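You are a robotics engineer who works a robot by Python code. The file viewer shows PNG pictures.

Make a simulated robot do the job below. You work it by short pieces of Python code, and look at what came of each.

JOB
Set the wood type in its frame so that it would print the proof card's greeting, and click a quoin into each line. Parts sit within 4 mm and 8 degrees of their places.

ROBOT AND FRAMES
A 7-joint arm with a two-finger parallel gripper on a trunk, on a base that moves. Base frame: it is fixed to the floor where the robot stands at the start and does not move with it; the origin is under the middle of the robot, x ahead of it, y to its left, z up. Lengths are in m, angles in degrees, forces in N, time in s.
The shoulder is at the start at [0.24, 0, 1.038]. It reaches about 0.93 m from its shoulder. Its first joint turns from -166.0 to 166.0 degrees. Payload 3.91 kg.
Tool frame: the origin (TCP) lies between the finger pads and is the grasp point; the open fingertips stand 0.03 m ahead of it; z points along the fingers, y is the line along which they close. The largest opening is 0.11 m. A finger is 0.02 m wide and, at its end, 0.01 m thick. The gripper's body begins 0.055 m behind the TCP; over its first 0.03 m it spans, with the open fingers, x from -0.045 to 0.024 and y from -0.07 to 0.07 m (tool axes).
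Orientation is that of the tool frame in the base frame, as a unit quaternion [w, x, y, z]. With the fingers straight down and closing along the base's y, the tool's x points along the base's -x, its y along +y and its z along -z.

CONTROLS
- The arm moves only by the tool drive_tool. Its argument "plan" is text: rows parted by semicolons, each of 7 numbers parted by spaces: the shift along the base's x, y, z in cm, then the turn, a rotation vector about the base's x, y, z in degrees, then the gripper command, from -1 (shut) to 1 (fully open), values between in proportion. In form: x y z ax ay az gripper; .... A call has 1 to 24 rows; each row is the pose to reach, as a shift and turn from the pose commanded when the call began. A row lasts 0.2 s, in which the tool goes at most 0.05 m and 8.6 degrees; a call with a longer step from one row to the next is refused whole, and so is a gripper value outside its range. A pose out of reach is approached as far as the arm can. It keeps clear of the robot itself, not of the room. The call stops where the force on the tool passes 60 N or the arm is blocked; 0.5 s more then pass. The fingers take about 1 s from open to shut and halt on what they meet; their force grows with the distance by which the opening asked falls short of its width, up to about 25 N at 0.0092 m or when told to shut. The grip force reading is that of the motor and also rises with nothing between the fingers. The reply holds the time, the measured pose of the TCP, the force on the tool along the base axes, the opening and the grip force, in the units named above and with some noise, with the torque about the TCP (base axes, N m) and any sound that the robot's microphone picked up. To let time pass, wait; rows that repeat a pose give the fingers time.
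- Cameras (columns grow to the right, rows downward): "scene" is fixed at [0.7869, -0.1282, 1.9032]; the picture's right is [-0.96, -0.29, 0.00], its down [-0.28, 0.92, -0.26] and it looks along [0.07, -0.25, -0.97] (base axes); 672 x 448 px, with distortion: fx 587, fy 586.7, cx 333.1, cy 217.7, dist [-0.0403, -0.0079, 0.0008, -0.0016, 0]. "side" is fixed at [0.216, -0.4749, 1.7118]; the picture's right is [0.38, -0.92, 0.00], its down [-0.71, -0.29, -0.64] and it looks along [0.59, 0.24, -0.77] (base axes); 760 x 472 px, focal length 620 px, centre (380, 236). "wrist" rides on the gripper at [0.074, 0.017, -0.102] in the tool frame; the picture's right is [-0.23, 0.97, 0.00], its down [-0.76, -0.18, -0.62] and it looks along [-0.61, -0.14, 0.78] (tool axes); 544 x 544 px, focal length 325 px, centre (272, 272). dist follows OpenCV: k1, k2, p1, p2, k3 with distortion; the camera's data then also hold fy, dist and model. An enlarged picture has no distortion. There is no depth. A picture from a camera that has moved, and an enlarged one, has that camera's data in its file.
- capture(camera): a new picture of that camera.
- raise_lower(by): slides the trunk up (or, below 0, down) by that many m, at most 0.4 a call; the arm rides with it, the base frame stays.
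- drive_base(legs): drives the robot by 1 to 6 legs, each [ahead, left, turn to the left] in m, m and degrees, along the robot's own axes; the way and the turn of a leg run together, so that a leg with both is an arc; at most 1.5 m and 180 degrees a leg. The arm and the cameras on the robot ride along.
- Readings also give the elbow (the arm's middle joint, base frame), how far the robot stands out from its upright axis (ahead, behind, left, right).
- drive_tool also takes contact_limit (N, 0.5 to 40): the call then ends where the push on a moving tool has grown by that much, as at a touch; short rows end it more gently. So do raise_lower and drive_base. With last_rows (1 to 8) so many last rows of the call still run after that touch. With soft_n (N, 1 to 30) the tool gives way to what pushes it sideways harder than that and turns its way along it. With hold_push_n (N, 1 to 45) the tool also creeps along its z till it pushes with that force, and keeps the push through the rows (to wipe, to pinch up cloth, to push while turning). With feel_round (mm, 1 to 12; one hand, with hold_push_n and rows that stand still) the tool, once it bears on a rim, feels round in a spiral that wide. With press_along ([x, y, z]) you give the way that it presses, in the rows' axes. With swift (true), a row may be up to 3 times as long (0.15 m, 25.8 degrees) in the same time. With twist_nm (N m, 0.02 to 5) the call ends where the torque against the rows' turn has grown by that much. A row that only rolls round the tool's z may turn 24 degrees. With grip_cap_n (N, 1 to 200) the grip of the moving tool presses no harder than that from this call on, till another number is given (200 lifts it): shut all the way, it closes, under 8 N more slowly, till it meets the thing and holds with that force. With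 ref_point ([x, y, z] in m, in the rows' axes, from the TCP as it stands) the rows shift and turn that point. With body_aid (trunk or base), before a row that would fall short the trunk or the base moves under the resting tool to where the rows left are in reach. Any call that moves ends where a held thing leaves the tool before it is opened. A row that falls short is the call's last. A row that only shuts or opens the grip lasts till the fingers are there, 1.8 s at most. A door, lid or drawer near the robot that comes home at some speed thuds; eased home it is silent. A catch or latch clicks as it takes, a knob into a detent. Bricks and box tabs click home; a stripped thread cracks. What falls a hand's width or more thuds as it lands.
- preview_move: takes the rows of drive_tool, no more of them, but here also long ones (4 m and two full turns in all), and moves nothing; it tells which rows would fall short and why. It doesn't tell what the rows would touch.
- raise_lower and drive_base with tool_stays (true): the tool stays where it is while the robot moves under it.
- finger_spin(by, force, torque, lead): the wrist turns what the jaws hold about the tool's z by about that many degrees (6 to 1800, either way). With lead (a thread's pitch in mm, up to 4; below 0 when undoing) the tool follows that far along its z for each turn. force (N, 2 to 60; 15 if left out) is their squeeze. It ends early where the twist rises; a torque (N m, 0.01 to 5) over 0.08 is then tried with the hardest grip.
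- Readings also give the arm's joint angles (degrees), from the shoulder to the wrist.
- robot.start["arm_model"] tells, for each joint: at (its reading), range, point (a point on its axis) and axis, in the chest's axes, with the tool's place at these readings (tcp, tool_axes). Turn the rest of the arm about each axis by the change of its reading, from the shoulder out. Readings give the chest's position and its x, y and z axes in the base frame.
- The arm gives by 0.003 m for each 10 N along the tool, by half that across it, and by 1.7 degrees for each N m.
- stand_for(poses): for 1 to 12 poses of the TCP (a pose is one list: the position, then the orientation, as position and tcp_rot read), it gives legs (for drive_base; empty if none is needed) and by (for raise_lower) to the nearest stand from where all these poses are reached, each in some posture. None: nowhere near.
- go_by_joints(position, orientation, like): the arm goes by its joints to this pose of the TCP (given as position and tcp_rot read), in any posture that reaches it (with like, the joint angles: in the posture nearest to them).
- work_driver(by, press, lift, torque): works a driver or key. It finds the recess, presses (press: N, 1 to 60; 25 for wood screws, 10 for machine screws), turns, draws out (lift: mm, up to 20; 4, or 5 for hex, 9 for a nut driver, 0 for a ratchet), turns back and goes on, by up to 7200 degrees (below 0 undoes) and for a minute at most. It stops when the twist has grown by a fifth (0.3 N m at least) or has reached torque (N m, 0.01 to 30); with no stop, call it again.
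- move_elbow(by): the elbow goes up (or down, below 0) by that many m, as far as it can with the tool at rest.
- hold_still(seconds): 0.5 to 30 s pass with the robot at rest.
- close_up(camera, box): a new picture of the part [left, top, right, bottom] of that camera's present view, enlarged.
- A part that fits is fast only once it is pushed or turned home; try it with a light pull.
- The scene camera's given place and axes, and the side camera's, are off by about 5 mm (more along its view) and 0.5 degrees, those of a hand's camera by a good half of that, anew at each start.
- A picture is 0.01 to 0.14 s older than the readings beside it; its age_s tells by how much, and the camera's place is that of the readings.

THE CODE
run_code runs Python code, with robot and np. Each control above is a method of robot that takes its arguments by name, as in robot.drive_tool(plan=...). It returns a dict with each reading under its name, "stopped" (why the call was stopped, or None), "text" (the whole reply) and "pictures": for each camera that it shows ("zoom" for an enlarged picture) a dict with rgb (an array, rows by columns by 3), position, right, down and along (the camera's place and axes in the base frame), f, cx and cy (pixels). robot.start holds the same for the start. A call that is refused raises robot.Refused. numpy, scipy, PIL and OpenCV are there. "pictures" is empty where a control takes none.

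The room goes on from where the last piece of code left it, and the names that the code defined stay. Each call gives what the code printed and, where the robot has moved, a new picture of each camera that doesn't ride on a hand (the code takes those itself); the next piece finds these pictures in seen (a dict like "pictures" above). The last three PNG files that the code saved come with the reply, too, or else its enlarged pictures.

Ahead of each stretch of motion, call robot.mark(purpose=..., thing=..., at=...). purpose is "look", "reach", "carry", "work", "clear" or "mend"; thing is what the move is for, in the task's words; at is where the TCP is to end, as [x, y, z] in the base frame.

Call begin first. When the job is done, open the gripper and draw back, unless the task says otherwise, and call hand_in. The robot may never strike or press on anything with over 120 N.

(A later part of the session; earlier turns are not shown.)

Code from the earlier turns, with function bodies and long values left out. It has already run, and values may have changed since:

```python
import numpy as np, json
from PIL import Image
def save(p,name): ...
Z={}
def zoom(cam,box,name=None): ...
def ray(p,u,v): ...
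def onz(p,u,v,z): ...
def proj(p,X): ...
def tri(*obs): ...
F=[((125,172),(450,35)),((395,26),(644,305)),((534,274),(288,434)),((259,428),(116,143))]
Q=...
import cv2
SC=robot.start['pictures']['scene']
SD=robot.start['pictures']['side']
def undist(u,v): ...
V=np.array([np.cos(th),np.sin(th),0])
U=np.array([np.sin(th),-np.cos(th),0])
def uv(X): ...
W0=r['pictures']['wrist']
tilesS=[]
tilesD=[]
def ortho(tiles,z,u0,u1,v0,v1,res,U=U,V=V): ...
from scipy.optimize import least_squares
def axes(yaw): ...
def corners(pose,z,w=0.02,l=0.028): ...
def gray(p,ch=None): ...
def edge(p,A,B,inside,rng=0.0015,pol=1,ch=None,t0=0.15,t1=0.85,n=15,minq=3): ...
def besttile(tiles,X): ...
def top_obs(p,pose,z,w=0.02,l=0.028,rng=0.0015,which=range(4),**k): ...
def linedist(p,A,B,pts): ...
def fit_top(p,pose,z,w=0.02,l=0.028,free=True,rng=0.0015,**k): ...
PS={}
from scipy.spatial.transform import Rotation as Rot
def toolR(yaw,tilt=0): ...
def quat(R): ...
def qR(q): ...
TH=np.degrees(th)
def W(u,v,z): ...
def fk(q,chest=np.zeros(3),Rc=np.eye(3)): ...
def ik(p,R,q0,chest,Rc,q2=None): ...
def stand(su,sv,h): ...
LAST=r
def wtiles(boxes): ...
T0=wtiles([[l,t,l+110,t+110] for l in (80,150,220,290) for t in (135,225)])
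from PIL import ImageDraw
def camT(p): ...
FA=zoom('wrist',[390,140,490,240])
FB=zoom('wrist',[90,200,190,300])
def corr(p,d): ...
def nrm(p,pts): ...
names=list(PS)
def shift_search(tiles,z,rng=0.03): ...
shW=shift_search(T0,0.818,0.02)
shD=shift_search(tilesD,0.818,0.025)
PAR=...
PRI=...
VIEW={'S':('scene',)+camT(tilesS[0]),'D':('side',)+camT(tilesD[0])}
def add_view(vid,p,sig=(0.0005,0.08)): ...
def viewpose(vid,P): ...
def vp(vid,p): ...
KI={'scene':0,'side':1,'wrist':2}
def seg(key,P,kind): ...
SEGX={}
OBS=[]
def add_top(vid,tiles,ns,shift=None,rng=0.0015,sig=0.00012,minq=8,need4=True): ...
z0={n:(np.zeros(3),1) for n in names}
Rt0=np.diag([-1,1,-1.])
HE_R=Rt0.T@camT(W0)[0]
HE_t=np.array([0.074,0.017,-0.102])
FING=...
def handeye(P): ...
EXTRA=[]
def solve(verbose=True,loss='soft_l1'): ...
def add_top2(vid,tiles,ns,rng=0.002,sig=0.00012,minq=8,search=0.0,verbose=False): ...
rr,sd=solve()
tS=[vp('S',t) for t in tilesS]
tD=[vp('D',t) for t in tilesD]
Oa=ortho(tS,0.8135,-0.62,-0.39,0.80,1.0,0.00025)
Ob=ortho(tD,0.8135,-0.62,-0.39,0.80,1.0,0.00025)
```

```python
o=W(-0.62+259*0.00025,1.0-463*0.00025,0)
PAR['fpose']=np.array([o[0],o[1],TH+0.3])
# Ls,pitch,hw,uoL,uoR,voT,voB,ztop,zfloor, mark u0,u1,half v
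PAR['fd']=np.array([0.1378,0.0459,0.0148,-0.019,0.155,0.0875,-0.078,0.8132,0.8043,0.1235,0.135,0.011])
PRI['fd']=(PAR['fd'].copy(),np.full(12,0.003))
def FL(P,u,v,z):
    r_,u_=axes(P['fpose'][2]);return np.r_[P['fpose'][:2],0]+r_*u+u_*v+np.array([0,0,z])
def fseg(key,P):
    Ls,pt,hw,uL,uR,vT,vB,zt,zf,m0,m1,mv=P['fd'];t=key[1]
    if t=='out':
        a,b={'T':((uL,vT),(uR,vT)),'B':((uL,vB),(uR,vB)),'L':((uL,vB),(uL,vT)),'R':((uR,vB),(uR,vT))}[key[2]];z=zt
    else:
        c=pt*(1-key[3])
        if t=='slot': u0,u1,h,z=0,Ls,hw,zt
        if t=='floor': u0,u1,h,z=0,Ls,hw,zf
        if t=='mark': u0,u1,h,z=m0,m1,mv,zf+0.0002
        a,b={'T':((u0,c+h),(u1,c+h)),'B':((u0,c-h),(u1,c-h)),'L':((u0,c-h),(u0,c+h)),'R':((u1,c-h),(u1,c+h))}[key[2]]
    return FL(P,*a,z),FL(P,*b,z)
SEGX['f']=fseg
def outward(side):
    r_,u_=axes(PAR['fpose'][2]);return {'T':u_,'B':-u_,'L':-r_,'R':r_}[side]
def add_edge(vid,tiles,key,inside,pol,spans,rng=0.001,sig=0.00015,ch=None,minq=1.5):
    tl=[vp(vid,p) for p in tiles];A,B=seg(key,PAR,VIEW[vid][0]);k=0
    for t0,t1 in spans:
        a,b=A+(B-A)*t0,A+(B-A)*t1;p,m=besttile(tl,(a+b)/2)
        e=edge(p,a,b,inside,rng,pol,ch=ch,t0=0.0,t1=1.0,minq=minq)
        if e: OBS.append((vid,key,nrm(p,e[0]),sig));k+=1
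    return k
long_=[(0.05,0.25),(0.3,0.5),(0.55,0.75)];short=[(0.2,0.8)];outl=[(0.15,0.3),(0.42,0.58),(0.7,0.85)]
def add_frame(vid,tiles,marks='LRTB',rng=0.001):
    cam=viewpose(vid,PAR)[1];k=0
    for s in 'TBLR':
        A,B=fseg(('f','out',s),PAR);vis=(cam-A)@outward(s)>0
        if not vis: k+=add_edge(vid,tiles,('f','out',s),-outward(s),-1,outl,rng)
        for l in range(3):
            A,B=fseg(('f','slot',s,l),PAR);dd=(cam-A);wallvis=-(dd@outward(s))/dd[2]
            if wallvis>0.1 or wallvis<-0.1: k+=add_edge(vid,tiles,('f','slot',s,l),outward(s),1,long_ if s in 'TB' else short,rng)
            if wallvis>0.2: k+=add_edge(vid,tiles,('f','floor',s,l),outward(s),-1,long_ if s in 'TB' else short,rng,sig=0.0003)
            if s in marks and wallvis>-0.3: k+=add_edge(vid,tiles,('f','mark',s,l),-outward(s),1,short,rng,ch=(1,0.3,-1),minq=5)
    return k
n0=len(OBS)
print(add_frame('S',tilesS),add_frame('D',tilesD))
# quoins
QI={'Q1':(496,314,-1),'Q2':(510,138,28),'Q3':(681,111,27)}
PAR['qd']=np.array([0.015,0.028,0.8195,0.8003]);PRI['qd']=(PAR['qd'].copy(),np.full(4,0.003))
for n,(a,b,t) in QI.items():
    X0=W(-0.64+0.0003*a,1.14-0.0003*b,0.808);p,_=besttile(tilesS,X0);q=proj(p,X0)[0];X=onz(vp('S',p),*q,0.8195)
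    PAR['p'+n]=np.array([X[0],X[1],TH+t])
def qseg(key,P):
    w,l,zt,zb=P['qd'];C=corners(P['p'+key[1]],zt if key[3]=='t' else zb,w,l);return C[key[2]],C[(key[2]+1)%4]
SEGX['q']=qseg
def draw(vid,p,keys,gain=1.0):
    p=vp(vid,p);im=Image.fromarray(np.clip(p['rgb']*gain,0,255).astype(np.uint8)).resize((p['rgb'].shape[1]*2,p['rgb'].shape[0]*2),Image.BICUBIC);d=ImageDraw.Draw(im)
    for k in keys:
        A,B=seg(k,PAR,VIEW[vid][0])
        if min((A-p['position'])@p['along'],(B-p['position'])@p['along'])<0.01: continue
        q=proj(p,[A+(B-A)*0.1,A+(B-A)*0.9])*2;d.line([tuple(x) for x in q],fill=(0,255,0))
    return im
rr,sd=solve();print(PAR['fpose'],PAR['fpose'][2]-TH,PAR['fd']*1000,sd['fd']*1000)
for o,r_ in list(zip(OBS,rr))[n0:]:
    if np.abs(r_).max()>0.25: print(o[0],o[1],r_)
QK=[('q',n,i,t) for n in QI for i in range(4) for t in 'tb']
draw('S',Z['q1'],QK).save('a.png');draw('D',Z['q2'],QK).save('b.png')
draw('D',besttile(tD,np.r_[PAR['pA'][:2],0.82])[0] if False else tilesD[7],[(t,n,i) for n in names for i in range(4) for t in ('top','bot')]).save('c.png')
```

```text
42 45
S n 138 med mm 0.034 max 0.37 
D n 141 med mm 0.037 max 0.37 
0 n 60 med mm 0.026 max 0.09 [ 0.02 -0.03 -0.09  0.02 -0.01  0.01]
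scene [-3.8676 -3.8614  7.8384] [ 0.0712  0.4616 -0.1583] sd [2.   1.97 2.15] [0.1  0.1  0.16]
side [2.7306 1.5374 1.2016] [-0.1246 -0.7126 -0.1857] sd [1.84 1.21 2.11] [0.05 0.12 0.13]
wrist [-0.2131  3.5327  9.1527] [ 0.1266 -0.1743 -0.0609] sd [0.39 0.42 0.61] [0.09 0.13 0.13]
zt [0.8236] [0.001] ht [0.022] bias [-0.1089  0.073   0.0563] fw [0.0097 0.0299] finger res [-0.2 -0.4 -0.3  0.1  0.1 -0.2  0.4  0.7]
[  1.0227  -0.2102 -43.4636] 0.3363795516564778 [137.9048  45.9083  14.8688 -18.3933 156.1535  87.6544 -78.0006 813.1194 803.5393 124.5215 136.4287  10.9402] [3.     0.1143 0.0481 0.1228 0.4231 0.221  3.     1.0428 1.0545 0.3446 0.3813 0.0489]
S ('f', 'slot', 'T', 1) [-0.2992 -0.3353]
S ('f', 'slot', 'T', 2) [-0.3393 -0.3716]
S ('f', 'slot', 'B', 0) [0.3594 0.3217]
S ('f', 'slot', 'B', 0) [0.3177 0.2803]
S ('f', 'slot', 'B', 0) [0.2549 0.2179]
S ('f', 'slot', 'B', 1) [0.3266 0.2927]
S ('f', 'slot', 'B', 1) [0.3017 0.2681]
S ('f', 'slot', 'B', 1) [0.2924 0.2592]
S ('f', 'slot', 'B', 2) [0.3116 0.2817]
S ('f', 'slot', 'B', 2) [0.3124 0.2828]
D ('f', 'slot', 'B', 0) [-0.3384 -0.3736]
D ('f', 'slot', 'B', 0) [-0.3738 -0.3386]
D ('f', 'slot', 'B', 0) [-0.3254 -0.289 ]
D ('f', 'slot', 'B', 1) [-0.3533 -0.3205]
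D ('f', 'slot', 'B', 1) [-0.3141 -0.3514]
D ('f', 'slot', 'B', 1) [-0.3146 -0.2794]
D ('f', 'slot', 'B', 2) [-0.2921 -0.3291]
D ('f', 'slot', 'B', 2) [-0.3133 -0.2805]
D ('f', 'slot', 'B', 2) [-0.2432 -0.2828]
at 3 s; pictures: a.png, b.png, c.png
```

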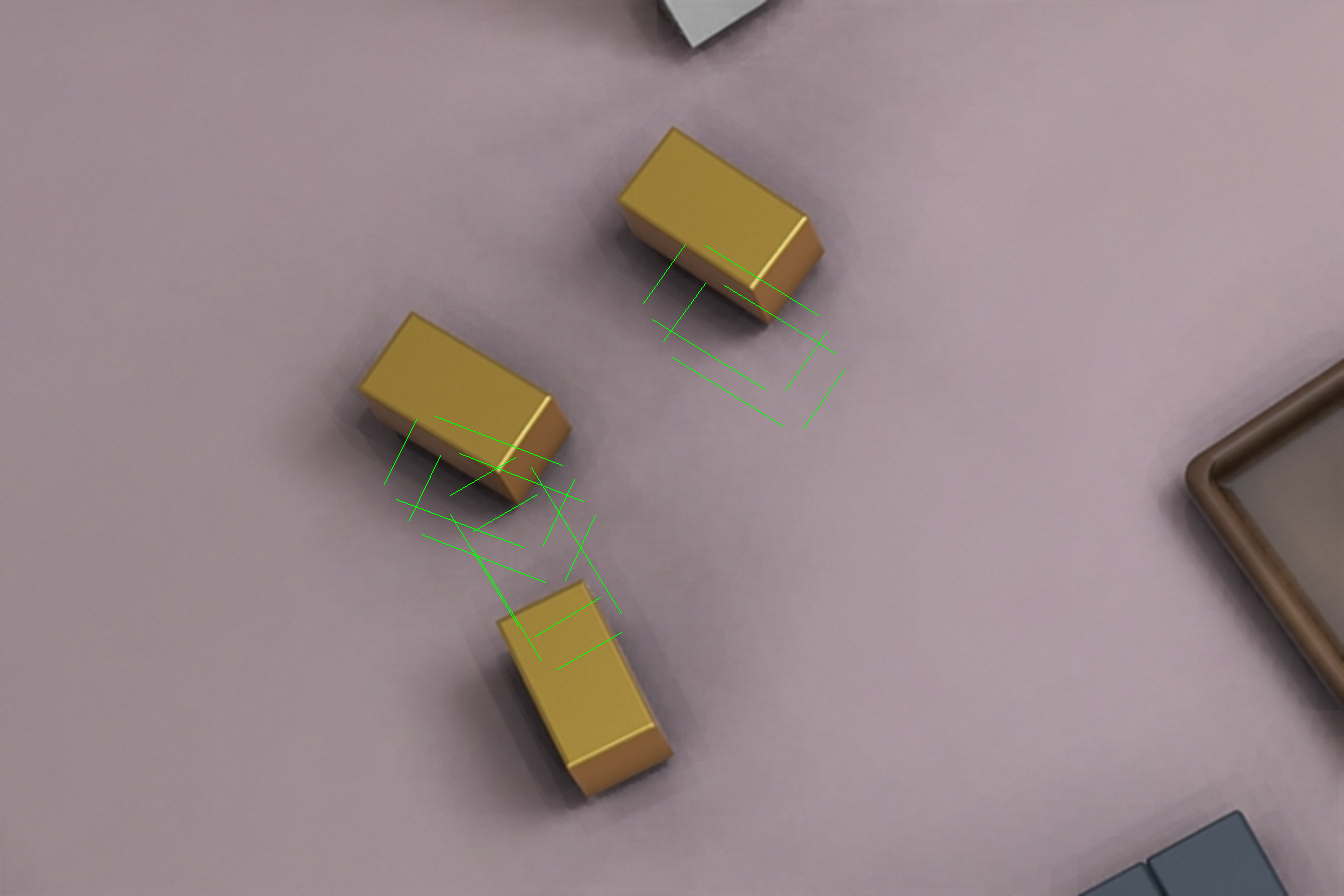

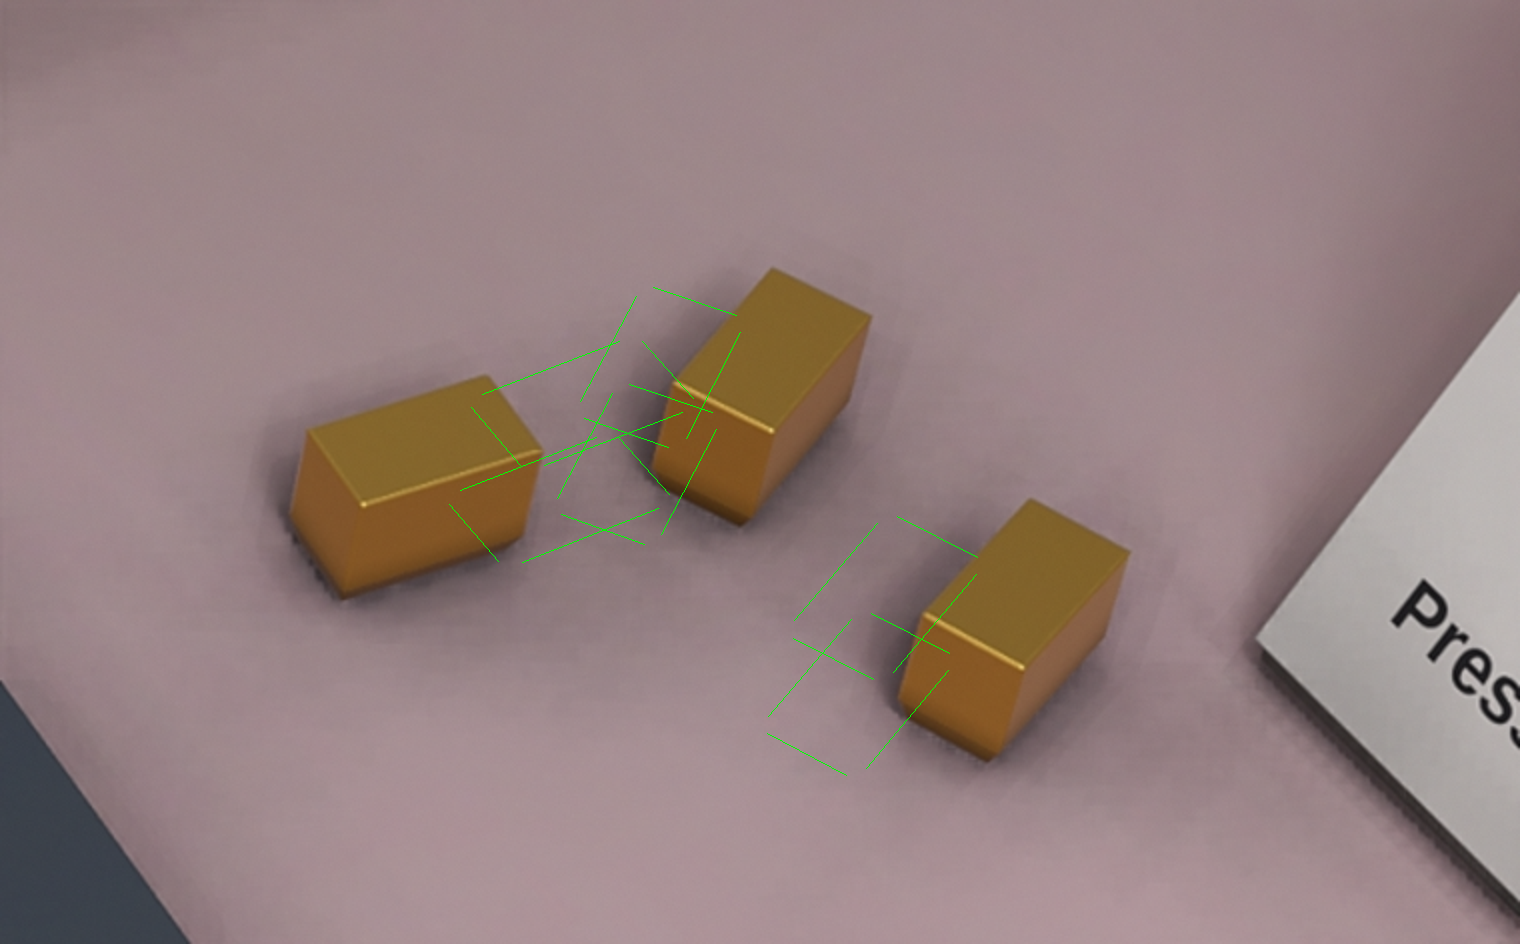

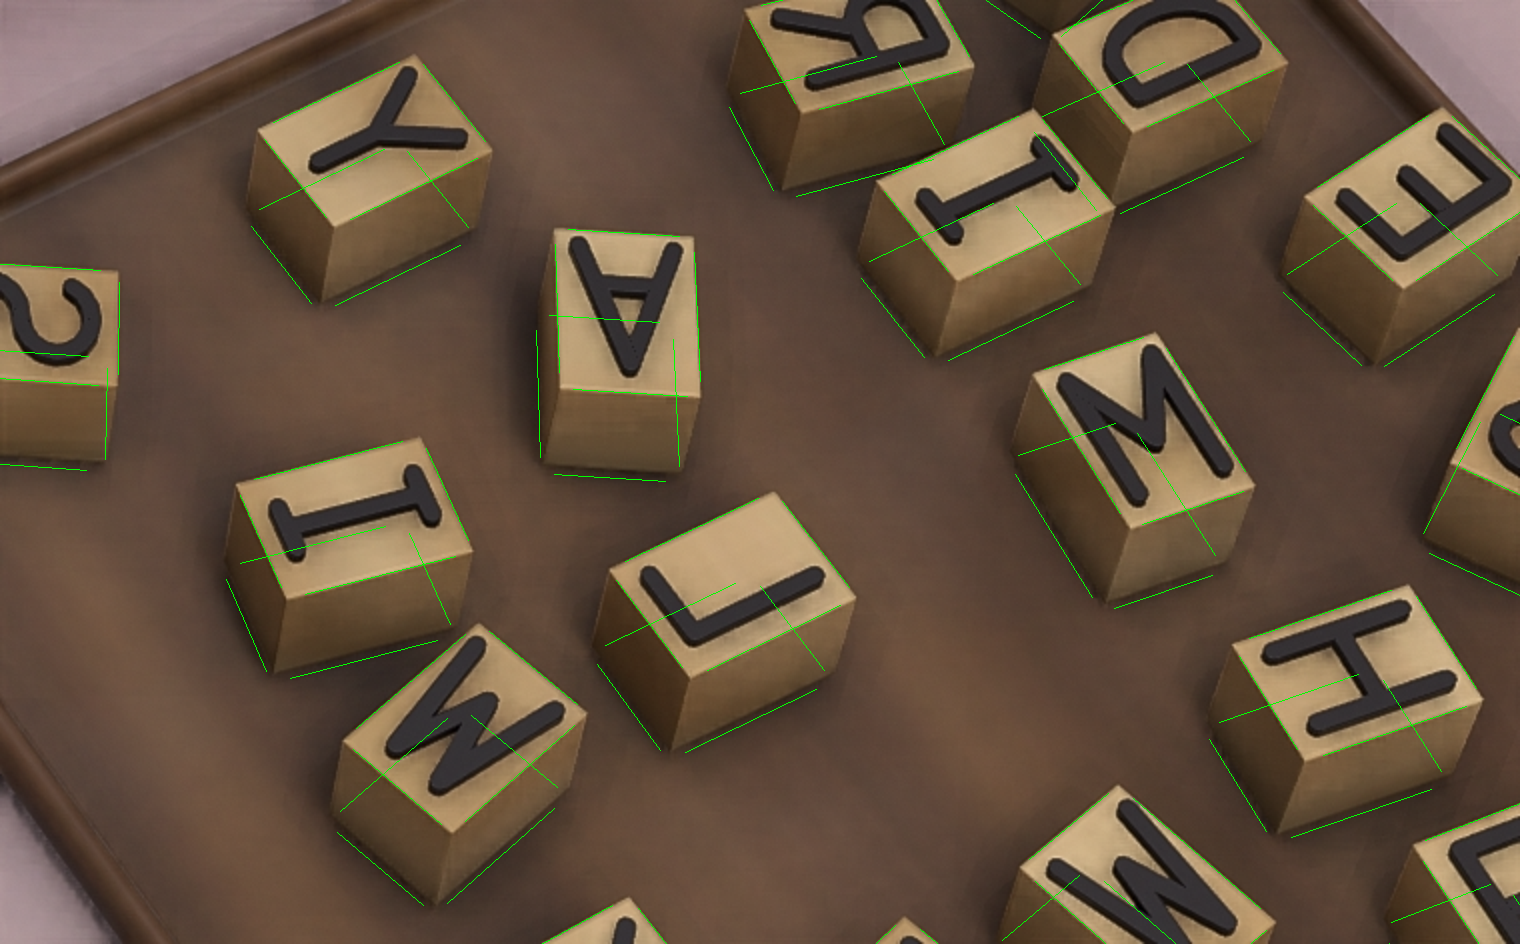

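```python
for j,o in enumerate(OBS):
    if o[1][0]=='f' and o[1][1] in('slot','floor','out'): OBS[j]=(o[0],o[1],o[2],0.0008)
PRI['fd'][1][:]=0.003
PAR['ht'][0]=0.020;PRI['ht']=(np.array([0.020]),np.array([0.002]))
for n,(a,b,t) in QI.items():
    X0=W(-0.64+0.0003*a,1.14-0.0003*b,0.808);p,_=besttile(tilesS,X0);q=proj(p,X0)[0];X=onz(vp('S',p),*q,0.8195)
    PAR['p'+n]=np.array([X[0],X[1],TH+t]);PRI['p'+n]=(PAR['p'+n].copy(),np.array([.02,.02,10]))
PRI['fpose']=(PAR['fpose'].copy(),np.array([.02,.02,5]))
# TOP text as a point feature
PAR['top']=np.array([0.06,0.0755]);PRI['top']=(PAR['top'].copy(),np.array([0.0001,0.0001]))
def pseg(key,P):
    X=FL(P,*P['top'],P['fd'][7]+0.0002);d=(U if key[1]==0 else V)*0.005;return X-d,X+d
SEGX['pt']=pseg
def patch(tl,c,yaw,hw,hl,res):
    r_,u_=axes(yaw);return ortho(tl,c[2],c@r_-hw,c@r_+hw-res/2,c@u_-hl+res/2,c@u_+hl,res,r_,u_)
TOPT=patch([vp('S',t) for t in tilesS],FL(PAR,*PAR['top'],PAR['fd'][7]+0.0002),PAR['fpose'][2],0.025,0.009,0.0002)[...,1]
def match(S,T):
    m=cv2.matchTemplate(S,T,cv2.TM_CCOEFF_NORMED);_,mx,_,(a,b)=cv2.minMaxLoc(m)
    if not(0<a<m.shape[1]-1 and 0<b<m.shape[0]-1): return None,0
    da=0.5*(m[b,a-1]-m[b,a+1])/(m[b,a-1]-2*m[b,a]+m[b,a+1]);db=0.5*(m[b-1,a]-m[b+1,a])/(m[b-1,a]-2*m[b,a]+m[b+1,a])
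    return np.array([a+da-(m.shape[1]-1)/2,-(b+db-(m.shape[0]-1)/2)]),mx
def add_TOP(vid,tiles,s=0.005):
    tl=[vp(vid,t) for t in tiles];c=FL(PAR,*PAR['top'],PAR['fd'][7]+0.0002);yaw=PAR['fpose'][2]
    d,mx=match(patch(tl,c,yaw,0.025+s,0.009+s,0.0002)[...,1],TOPT)
    if mx<0.8: return mx
    r_,u_=axes(yaw);X=c+(d[0]*r_+d[1]*u_)*0.0002;ry=nrm(tl[0],proj(tl[0],[X,X]))
    for k in (0,1): OBS.append((vid,('pt',k),ry,0.0001))
    return mx,d*0.2
print(add_TOP('S',tilesS),add_TOP('D',tilesD))
def add_quoin(vid,tiles,ns,rng=0.0015,sig=0.0002):
    cam=viewpose(vid,PAR)[1];k=0
    for n in ns:
        c=np.r_[PAR['p'+n][:2],0]
        for i in range(4):
            A,B=qseg(('q',n,i,'t'),PAR);o=(A+B)/2-c;o[2]=0;o/=np.linalg.norm(o);vis=(cam-A)@o/(cam-A)[2]
            if vis<0: k+=add_edge(vid,tiles,('q',n,i,'t'),-o,1,[(0.2,0.8)],rng,sig,ch=(0.8,0.2,-1),minq=6)
            elif vis>0.1: k+=add_edge(vid,tiles,('q',n,i,'b'),-o,1,[(0.2,0.8)],rng,sig*2,ch=(0.8,0.2,-1),minq=4)
    return k
print(add_quoin('S',[Z['q1']],QI),add_quoin('D',[Z['q2']],QI))
for n in ('A','L','M','H','Y','S2','K','T'):
    for vid,tl in (('D',tilesD),):
        cam=viewpose(vid,PAR)[1]
        for i in range(4):
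            A,B=seg(('bot',n,i),PAR,'side');o=(A+B)/2-np.r_[PAR['p'+n][:2],0];o[2]=0;o/=np.linalg.norm(o)
            if (cam-A)@o/(cam-A)[2]>0.3: add_edge(vid,tl,('bot',n,i),-o,1,[(0.2,0.8)],0.001,0.0005,ch=(0.3,0.7,-1),minq=1.5)
rr,sd=solve();print(PAR['fpose'],PAR['fpose'][2]-TH,PAR['fd']*1000,PAR['qd']*1000,[PAR['p'+n] for n in QI],sd['fpose'])
draw('S',Z['q1'],QK).save('a.png');draw('D',Z['q2'],QK).save('b.png')
```

```text
(1.0, array([-0.,  0.], dtype=float32)) (0.9880322813987732, array([-0.4997,  0.0227], dtype=float32))
11 12
S n 151 med mm 0.031 max 0.5 
D n 168 med mm 0.037 max 0.79 
0 n 60 med mm 0.025 max 0.1 [ 0.04 -0.01 -0.07  0.02 -0.01  0.01]
scene [-1.4227 -4.587   6.3698] [ 0.0419  0.317  -0.1446] sd [1.99 2.05 1.42] [0.11 0.1  0.16]
side [1.5821 1.637  0.9612] [-0.1107 -0.6452 -0.1966] sd [1.82 1.24 1.51] [0.06 0.11 0.13]
wrist [-0.2726  3.4393  9.1434] [ 0.088  -0.1523 -0.0548] sd [0.39 0.42 0.59] [0.09 0.13 0.13]
zt [0.8234] [0.0008] ht [0.0195] bias [-0.0801  0.0957  0.0814] fw [0.0097 0.0299] finger res [-0.2 -0.4 -0.3  0.1  0.  -0.2  0.4  0.7]
[  1.0234  -0.2101 -43.4778] 0.32222808890853827 [137.8054  45.9866  14.8987 -17.9629 156.3252  87.6632 -78.     813.2013 803.1545 124.6654 136.5809  10.9988] [ 15.2765  27.588  819.0946 800.8383] [array([  1.0877,  -0.3728, -45.5159]), array([  1.1224,  -0.4121, -14.6806]), array([  1.093 ,  -0.4541, -17.3913])] [0.0009 0.001  0.169 ]
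at 3 s; pictures: a.png, b.png
```

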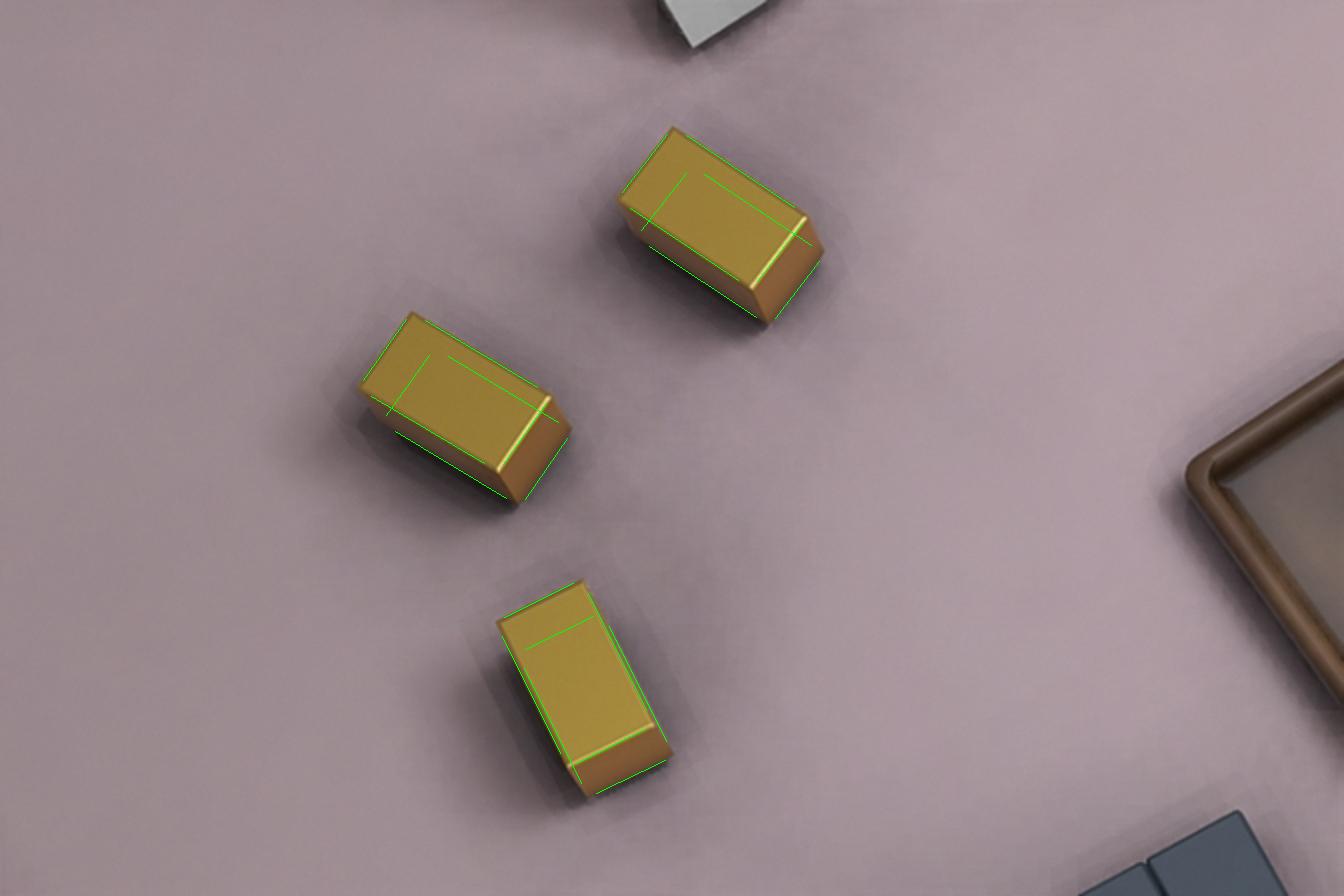

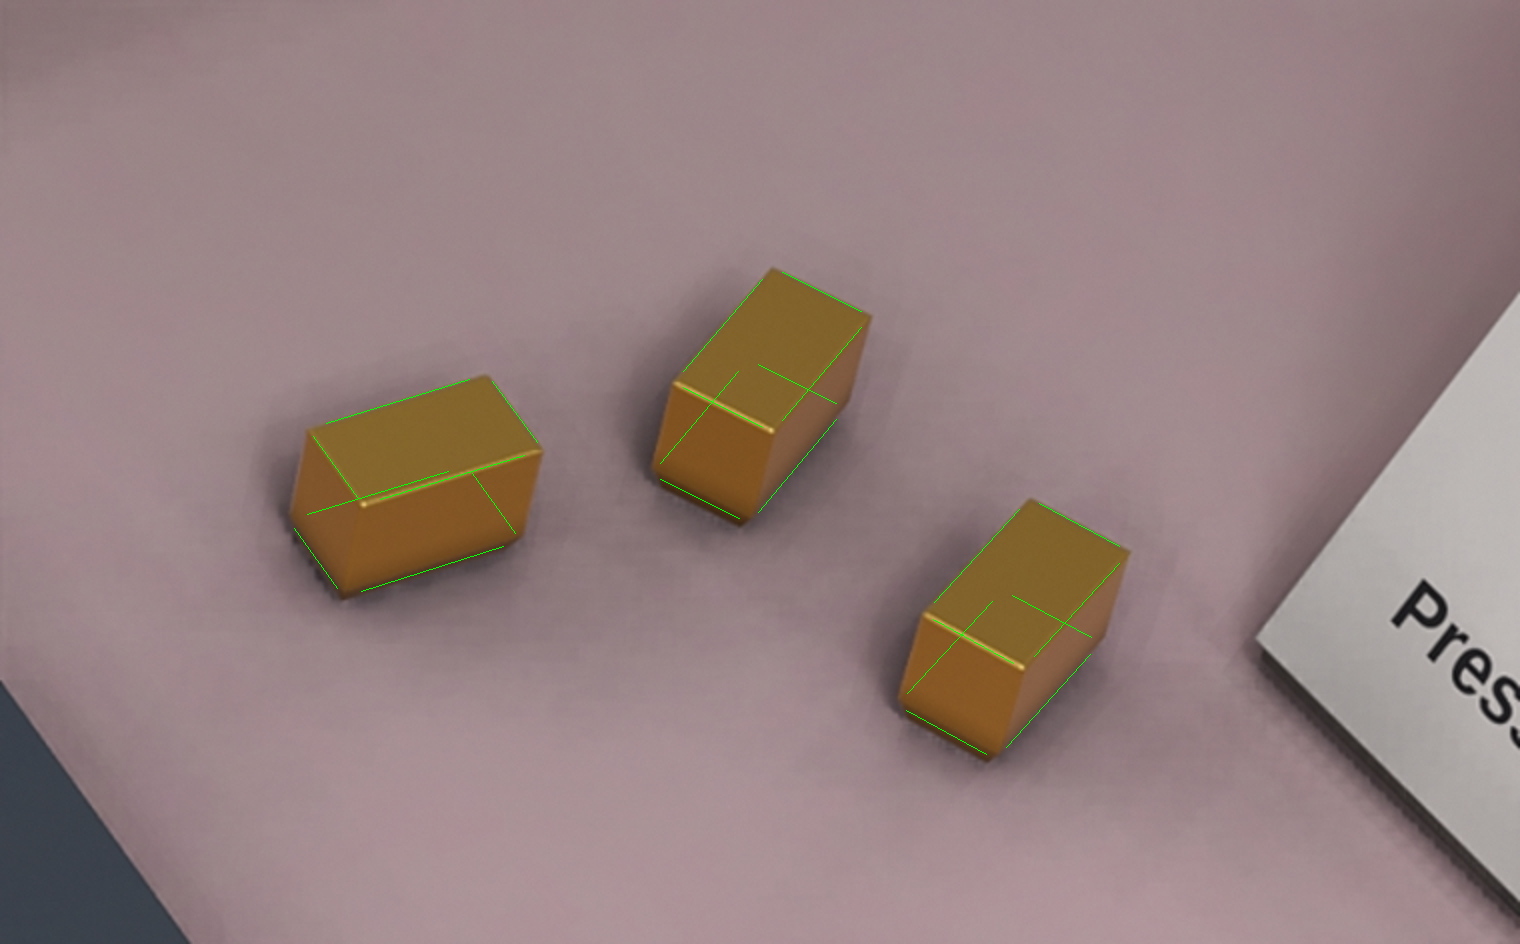

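```python
LOG=[]
def gcmd(op): return 2*op/0.11-1
def tcp_from(p):
    R,t=camT(p);Rt=R@HE_R.T;return t-Rt@HE_t,Rt
def now():
    return tcp_from(robot.capture(camera='wrist')['pictures']['wrist'])
def yawof(R):
    y=R[:,1];return np.degrees(np.arctan2(-y[1],-y[0]))
def tip_pose(xy,ztip,yaw,tilt=0,ox=0):
    R=toolR(yaw,tilt);return np.r_[xy[:2],ztip]+axes(yaw)[0]*ox-0.03*R[:,2],R
def ss(t): t=np.clip(t,0,1);return t*t*(3-2*t)
def plan_str(p0,R0,poses):
    out=[]
    for p,R,g in poses:
        out.append(' '.join('%.4f'%x for x in np.r_[(p-p0)*100,np.degrees(Rot.from_matrix(R@R0.T).as_rotvec()),g]))
    return '; '.join(out)
YAW=[None]
def unwrap(y,ref): return ref+(y-ref+180)%360-180
def transit(p0,R0,p1,R1,dyaw,g0,g1,zc=None,up=0,dn=3,vmax=0.04,wmax=17):
    """lift (up rows alone), sweep, sink; overlapping smooth phases"""
    D=np.linalg.norm((p1-p0)[:2] if zc else p1-p0)
    n=int(np.clip(np.ceil(max(1.5*D/vmax,1.5*abs(dyaw)/wmax,4)),4,24-up-1))
    N=up+n+(1 if zc else 0);rv=Rot.from_matrix(R0.T@Rot.from_euler('z',-dyaw,degrees=True).as_matrix()@R1).as_rotvec();out=[]
    for i in range(1,N+1):
        s=ss((i-up)/n);p=p0+(p1-p0)*s
        if zc: p[2]=p0[2]+(zc-p0[2])*ss(i/(up+2))+(p1[2]-zc)*ss((i-(N-dn-1))/(dn+1))
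        R=Rot.from_euler('z',dyaw*s,degrees=True).as_matrix()@R0@Rot.from_rotvec(rv*s).as_matrix()
        out.append((p,R,g0 if i<=up else g1))
    return out
def maxstep(p0,R0,poses):
    ps=[(p0,R0)]+[(a,b) for a,b,_ in poses]
    return max(np.linalg.norm(a[0]-b[0]) for a,b in zip(ps,ps[1:])),max(np.degrees(Rot.from_matrix(a[1]@b[1].T).magnitude()) for a,b in zip(ps,ps[1:]))
def run(p0,R0,poses,quiet=False,**k):
    global LAST
    d,a=maxstep(p0,R0,poses)
    if d>0.0495 or a>8.5: k['swift']=True
    r=robot.drive_tool(plan=plan_str(p0,R0,poses),**k);LAST=r
    p,R=now();LOG.append((r['position'],r['tcp_rot'],p,R))
    e=(p-poses[-1][0])*1000;er=np.degrees(Rot.from_matrix(R@poses[-1][1].T).as_rotvec())
    if not quiet: print('t',r['clock'],'stop',r['stopped'],'err uvz',uv(e).round(2),'rot',er.round(2),'F',uv(np.array(r['ft_force'])).round(1),'open',r['opening'],'grip',r['grip_force'],'q',r['joint angles'],'elbow',uv(np.array(r['elbow'])).round(3))
    ex=[l for l in r['text'].split('\n') if l.split(':')[0] not in('clock','position','tcp_rot','ft_force','moment','opening','grip_force','joint angles','elbow','trunk travel left (down, up)','robot x, y, heading','stands out','chest position','chest axes')]
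    if ex: print('   ',ex)
    return r
p0,R0=now();print(p0,yawof(R0)-TH)
P=PAR['pX2'];p1,R1=tip_pose(P,0.845,P[2],8)
poses=transit(p0,R0,p1,R1,unwrap(P[2]-yawof(R0),0),1,gcmd(0.035),wmax=8.3)
print(len(poses),maxstep(p0,R0,poses),p1)
print(robot.preview_move(plan=plan_str(p0,R0,poses+[(p1-[0,0,0.029],R1,gcmd(0.035))]))['text'])
```

```text
[ 0.7276 -0.3411  1.0174] -64.9285984479956
13 (np.float64(0.024690829570673953), np.float64(7.76516372555765)) [ 0.6806 -0.4941  0.8747]
every row is in reach
at 3 s; pictures: scene, side
```

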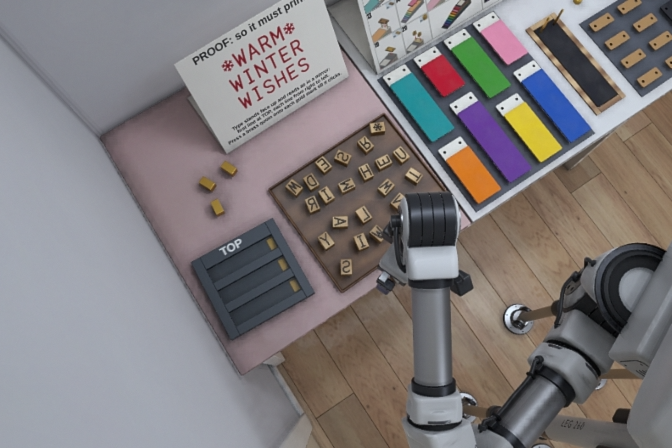

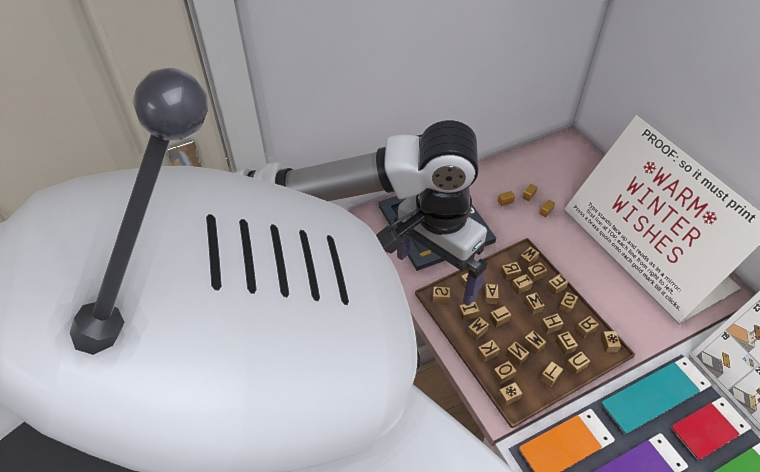

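```python
robot.mark(purpose='reach',thing='wood type: snowflake',at=[float(x) for x in p1-[0,0,0.029]])
r=run(p0,R0,poses);print(r['text']);print(r['pictures'].keys())
c=robot.capture(camera='wrist')['pictures']['wrist'];save(c,'w.png');print(c['age_s'],now())
zoom('wrist',[190,100,370,280],'w1')
```

```text
t 5.6 stop None err uvz [-3.   -0.42  0.59] rot [0.07 0.05 0.19] F [ 0.5 -0.1  0.4] open 0.0346 grip 0.1 q [-58.0, 106.1, 87.2, 143.6, 81.7, 85.8, 27.6] elbow [-0.377  0.625  1.144]
    ["joints allow a turn about the tool's z of: [140.0, -200.0]"]
clock: 5.6
position: [0.6808, -0.492, 0.8752]
tcp_rot: [0.063, -0.409, 0.91, 0.029]
ft_force: [-0.4, -0.3, 0.4]
moment: [0.03, 0.03, -0.02]
opening: 0.0346
grip_force: 0.1
joint angles: [-58.0, 106.1, 87.2, 143.6, 81.7, 85.8, 27.6]
elbow: [0.7118, -0.1603, 1.1435]
joints allow a turn about the tool's z of: [140.0, -200.0]
trunk travel left (down, up): [-0.553, 0.129]
robot x, y, heading: [0.1934, -0.2757, -18.9]
stands out: [0.588, 0.34, 0.345, 0.34]
chest position: [0.3272, -0.3212, 1.0388]
chest axes: [[0.9468, -0.3217, 0.0], [0.3217, 0.9468, -0.0001], [0.0, 0.0001, 1.0]]
dict_keys([])
0.125 (array([ 0.6824, -0.4916,  0.8753]), array([[-0.6574, -0.748 ,  0.0915],
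       [-0.7405,  0.6637,  0.1053],
       [-0.1395,  0.0015, -0.9902]]))
at 6 s; pictures: scene, side, w.png, w1.png
```

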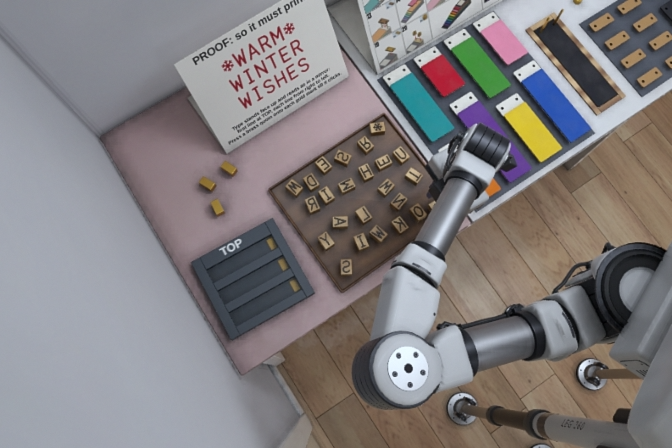

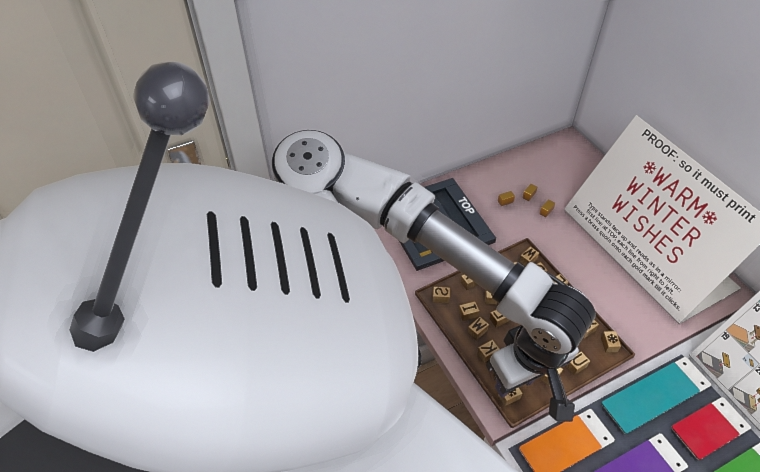

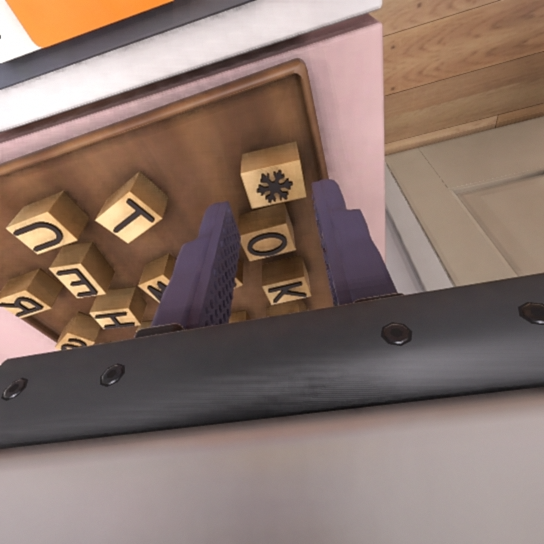

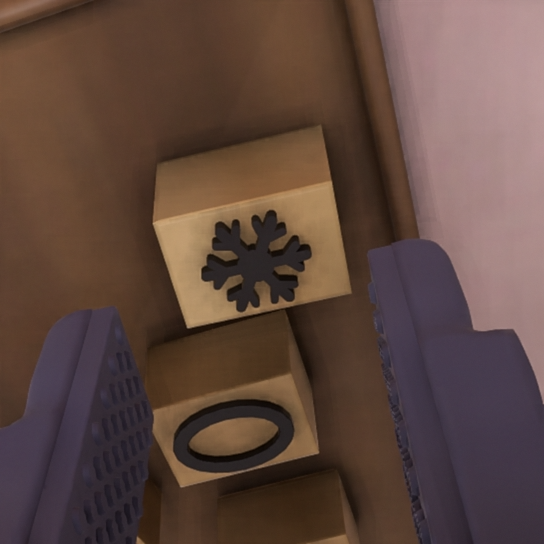

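```python
def box_for(p,X,half=50):
    q=proj(p,X)[0];l=float(np.clip(q[0]-half,0,544-2*half));t=float(np.clip(q[1]-half,0,544-2*half));return [l,t,l+2*half,t+2*half]
def hidden(vid,X,op):
    """is the point hidden by the gripper (body or fingers)?"""
    R,t=viewpose(vid,PAR);Rh,th_=handeye(PAR);c=R.T@(X-t)
    if c[2]<0.02: return True
    u_,v_=272+325.1*c[0]/c[2],272+325.1*c[1]/c[2]
    if not(3<u_<541 and 3<v_) or v_>356-u_*(356-268)/544-4: return True
    Xt=Rh@c+th_;S=th_+np.linspace(0,1,120)[:,None]*(Xt-th_)
    thick=np.where(S[:,2]>0.008,0.0105,0.017)
    return bool(((np.abs(S[:,0])<0.0108)&(S[:,2]<0.0305)&(np.abs(S[:,1])>op/2-0.0005)&(np.abs(S[:,1])<op/2+thick)).any())
intray=set(names)
def wrist_view(vid,op,ns=None,maxn=8):
    c=robot.capture(camera='wrist')['pictures']['wrist'];add_view(vid,c,(0.0008,0.12));pv=vp(vid,c);z=PAR['zt'][0];got=[]
    cand=[n for n in (ns or intray) if not any(hidden(vid,X,op) for X in corners(PAR['p'+n],z))]
    cand.sort(key=lambda n:np.linalg.norm(np.r_[PAR['p'+n][:2],z]-pv['position']))
    for n in cand[:maxn]:
        X=np.r_[PAR['p'+n][:2],z];h=np.clip(325*0.03/((X-pv['position'])@pv['along']),46,75)
        t=zoom('wrist',box_for(pv,X,h));got+=add_top2(vid,[t],[n],search=0.006,sig=0.0001)
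    return got,cand
PRI['v0']=(np.zeros(6),np.r_[[0.0008]*3,[np.radians(0.12)]*3])
print(wrist_view('1',0.0346))
rr,sd=solve()
def true_tcp(vid):
    R,t=viewpose(vid,PAR);Rh,th_=handeye(PAR);Rt=R@Rh.T;return t-Rt@th_,Rt
pt,Rt=true_tcp('1');print(pt,'tip',pt+0.03*Rt[:,2],PAR['pX2'],yawof(Rt))
def show_fingers(box,op,name):
    p=zoom('wrist',box);Rh,th_=handeye(PAR);q=dict(p);q.update(position=th_,right=Rh[:,0],down=Rh[:,1],along=Rh[:,2])
    im=Image.fromarray(np.clip(p['rgb']*1.6,0,255).astype(np.uint8)).resize((1088,1088),Image.BICUBIC);d=ImageDraw.Draw(im)
    for s in (1,-1):
        y=s*op/2
        for pts in ([[0.01,y,-0.01],[0.01,y,0.03],[-0.01,y,0.03],[-0.01,y,-0.01]],[[0.01,y,0.03],[0.01,y+s*0.01,0.03],[0.01,y+s*0.01,0.01]]):
            d.line([tuple(x) for x in proj(q,np.array(pts))*2],fill=(0,255,0))
    im.save(name);return p
FC=show_fingers([195,140,365,310],0.0346,'a.png')
```

```text
(['X2', 'T', 'K', 'E2', 'H'], ['X2', 'T', 'K', 'E2', 'H'])
S n 151 med mm 0.03 max 0.47 
D n 168 med mm 0.038 max 0.78 
0 n 60 med mm 0.027 max 0.1 [ 1.31 -0.2  -0.37  0.    0.08 -0.02]
1 n 20 med mm 0.022 max 0.14 [-0.74 -0.86 -0.65  0.11 -0.08  0.04]
scene [-1.9109 -4.1255  6.1198] [-0.0092  0.2963 -0.1942] sd [1.94 1.97 1.49] [0.1  0.09 0.15]
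side [0.8497 1.1236 2.029 ] [-0.0901 -0.6831 -0.2397] sd [1.66 1.22 1.48] [0.05 0.11 0.12]
wrist [-0.1758  3.4784  8.8946] [ 0.1094 -0.1783 -0.0588] sd [0.39 0.41 0.58] [0.09 0.13 0.12]
zt [0.8239] [0.0008] ht [0.0194] bias [-0.0986  0.0773  0.0695] fw [0.0097 0.0299] finger res [-0.5 -0.2 -0.7  0.3  0.2 -0.1  0.6  0.8]
[ 0.6819 -0.4931  0.8749] tip [ 0.6846 -0.49    0.8452] [  0.684   -0.4893 -41.726 ] -41.6661832615577
at 6 s; pictures: a.png
```

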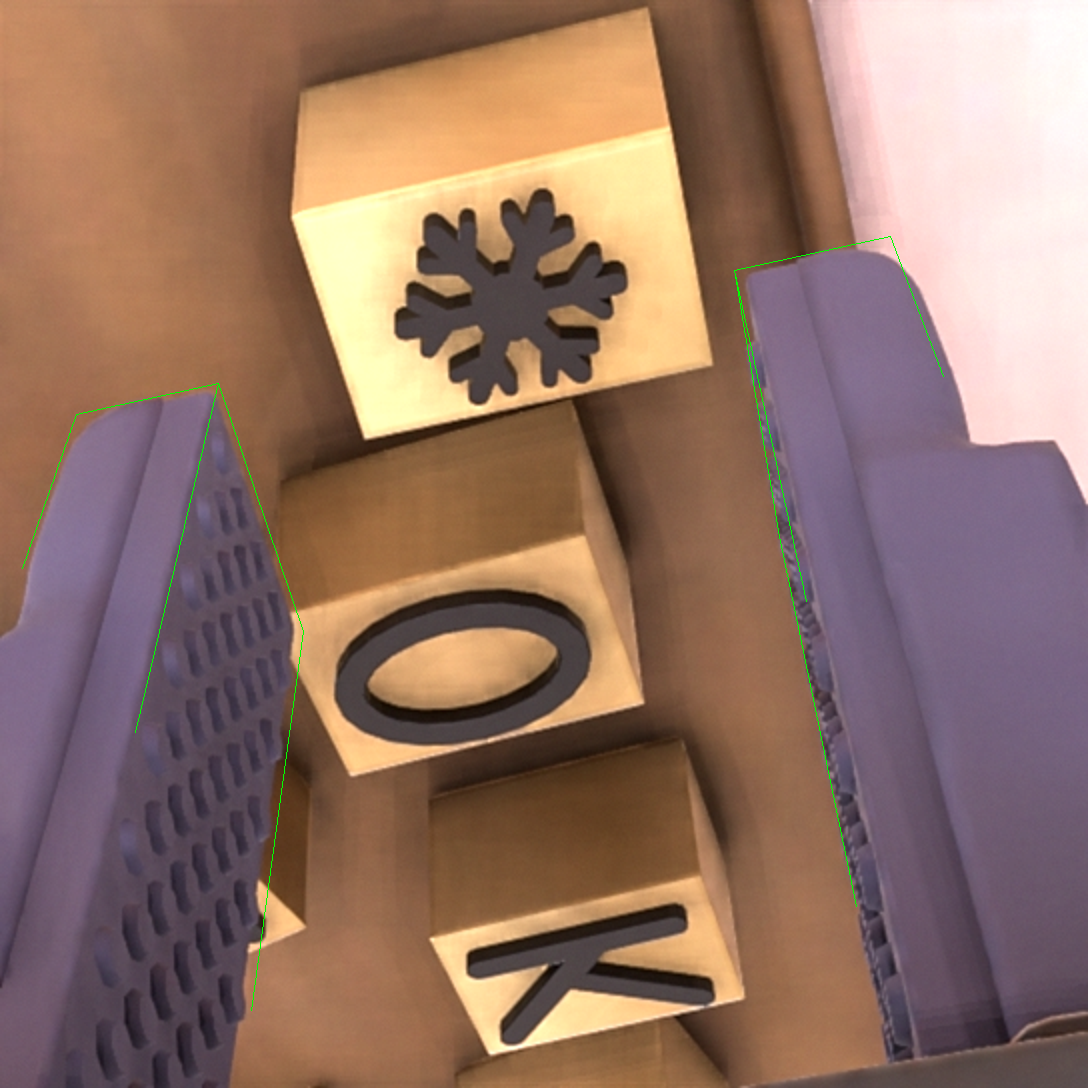

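```python
def line(p0,R0,p1,R1,g,n,lat=1):
    """sink (or rise); the sideways correction is done within the first `lat` rows"""
    rv=Rot.from_matrix(R1@R0.T).as_rotvec();out=[]
    for i in range(1,n+1):
        s=min(1,i/lat);p=p0+(p1-p0)*s;p[2]=p0[2]+(p1[2]-p0[2])*(0.5*ss(i/n)+0.5*i/n)
        out.append((p,Rot.from_rotvec(rv*s).as_matrix()@R0,g))
    return out
GH=gcmd(0.020)
P=PAR['pX2'];p1,R1=tip_pose(P,PAR['zt'][0]-0.0071,P[2],8)
poses=line(pt,Rt,p1,R1,gcmd(0.035),4)+[(p1,R1,GH)]
r=run(pt,Rt,poses,contact_limit=6)
FC=show_fingers([195,140,365,310],r['opening'],'a.png')
```

```text
t 7.8 stop None err uvz [ 1.    0.23 -0.88] rot [ 0.02 -0.15 -0.13] F [-0.3  0.4  0.6] open 0.0272 grip 19.0 q [-56.8, 104.5, 93.0, 144.3, 87.4, 83.8, 26.0] elbow [-0.375  0.634  1.126]
    ["joints allow a turn about the tool's z of: [140.0, -200.0]"]
at 8 s; pictures: scene, side, a.png
```

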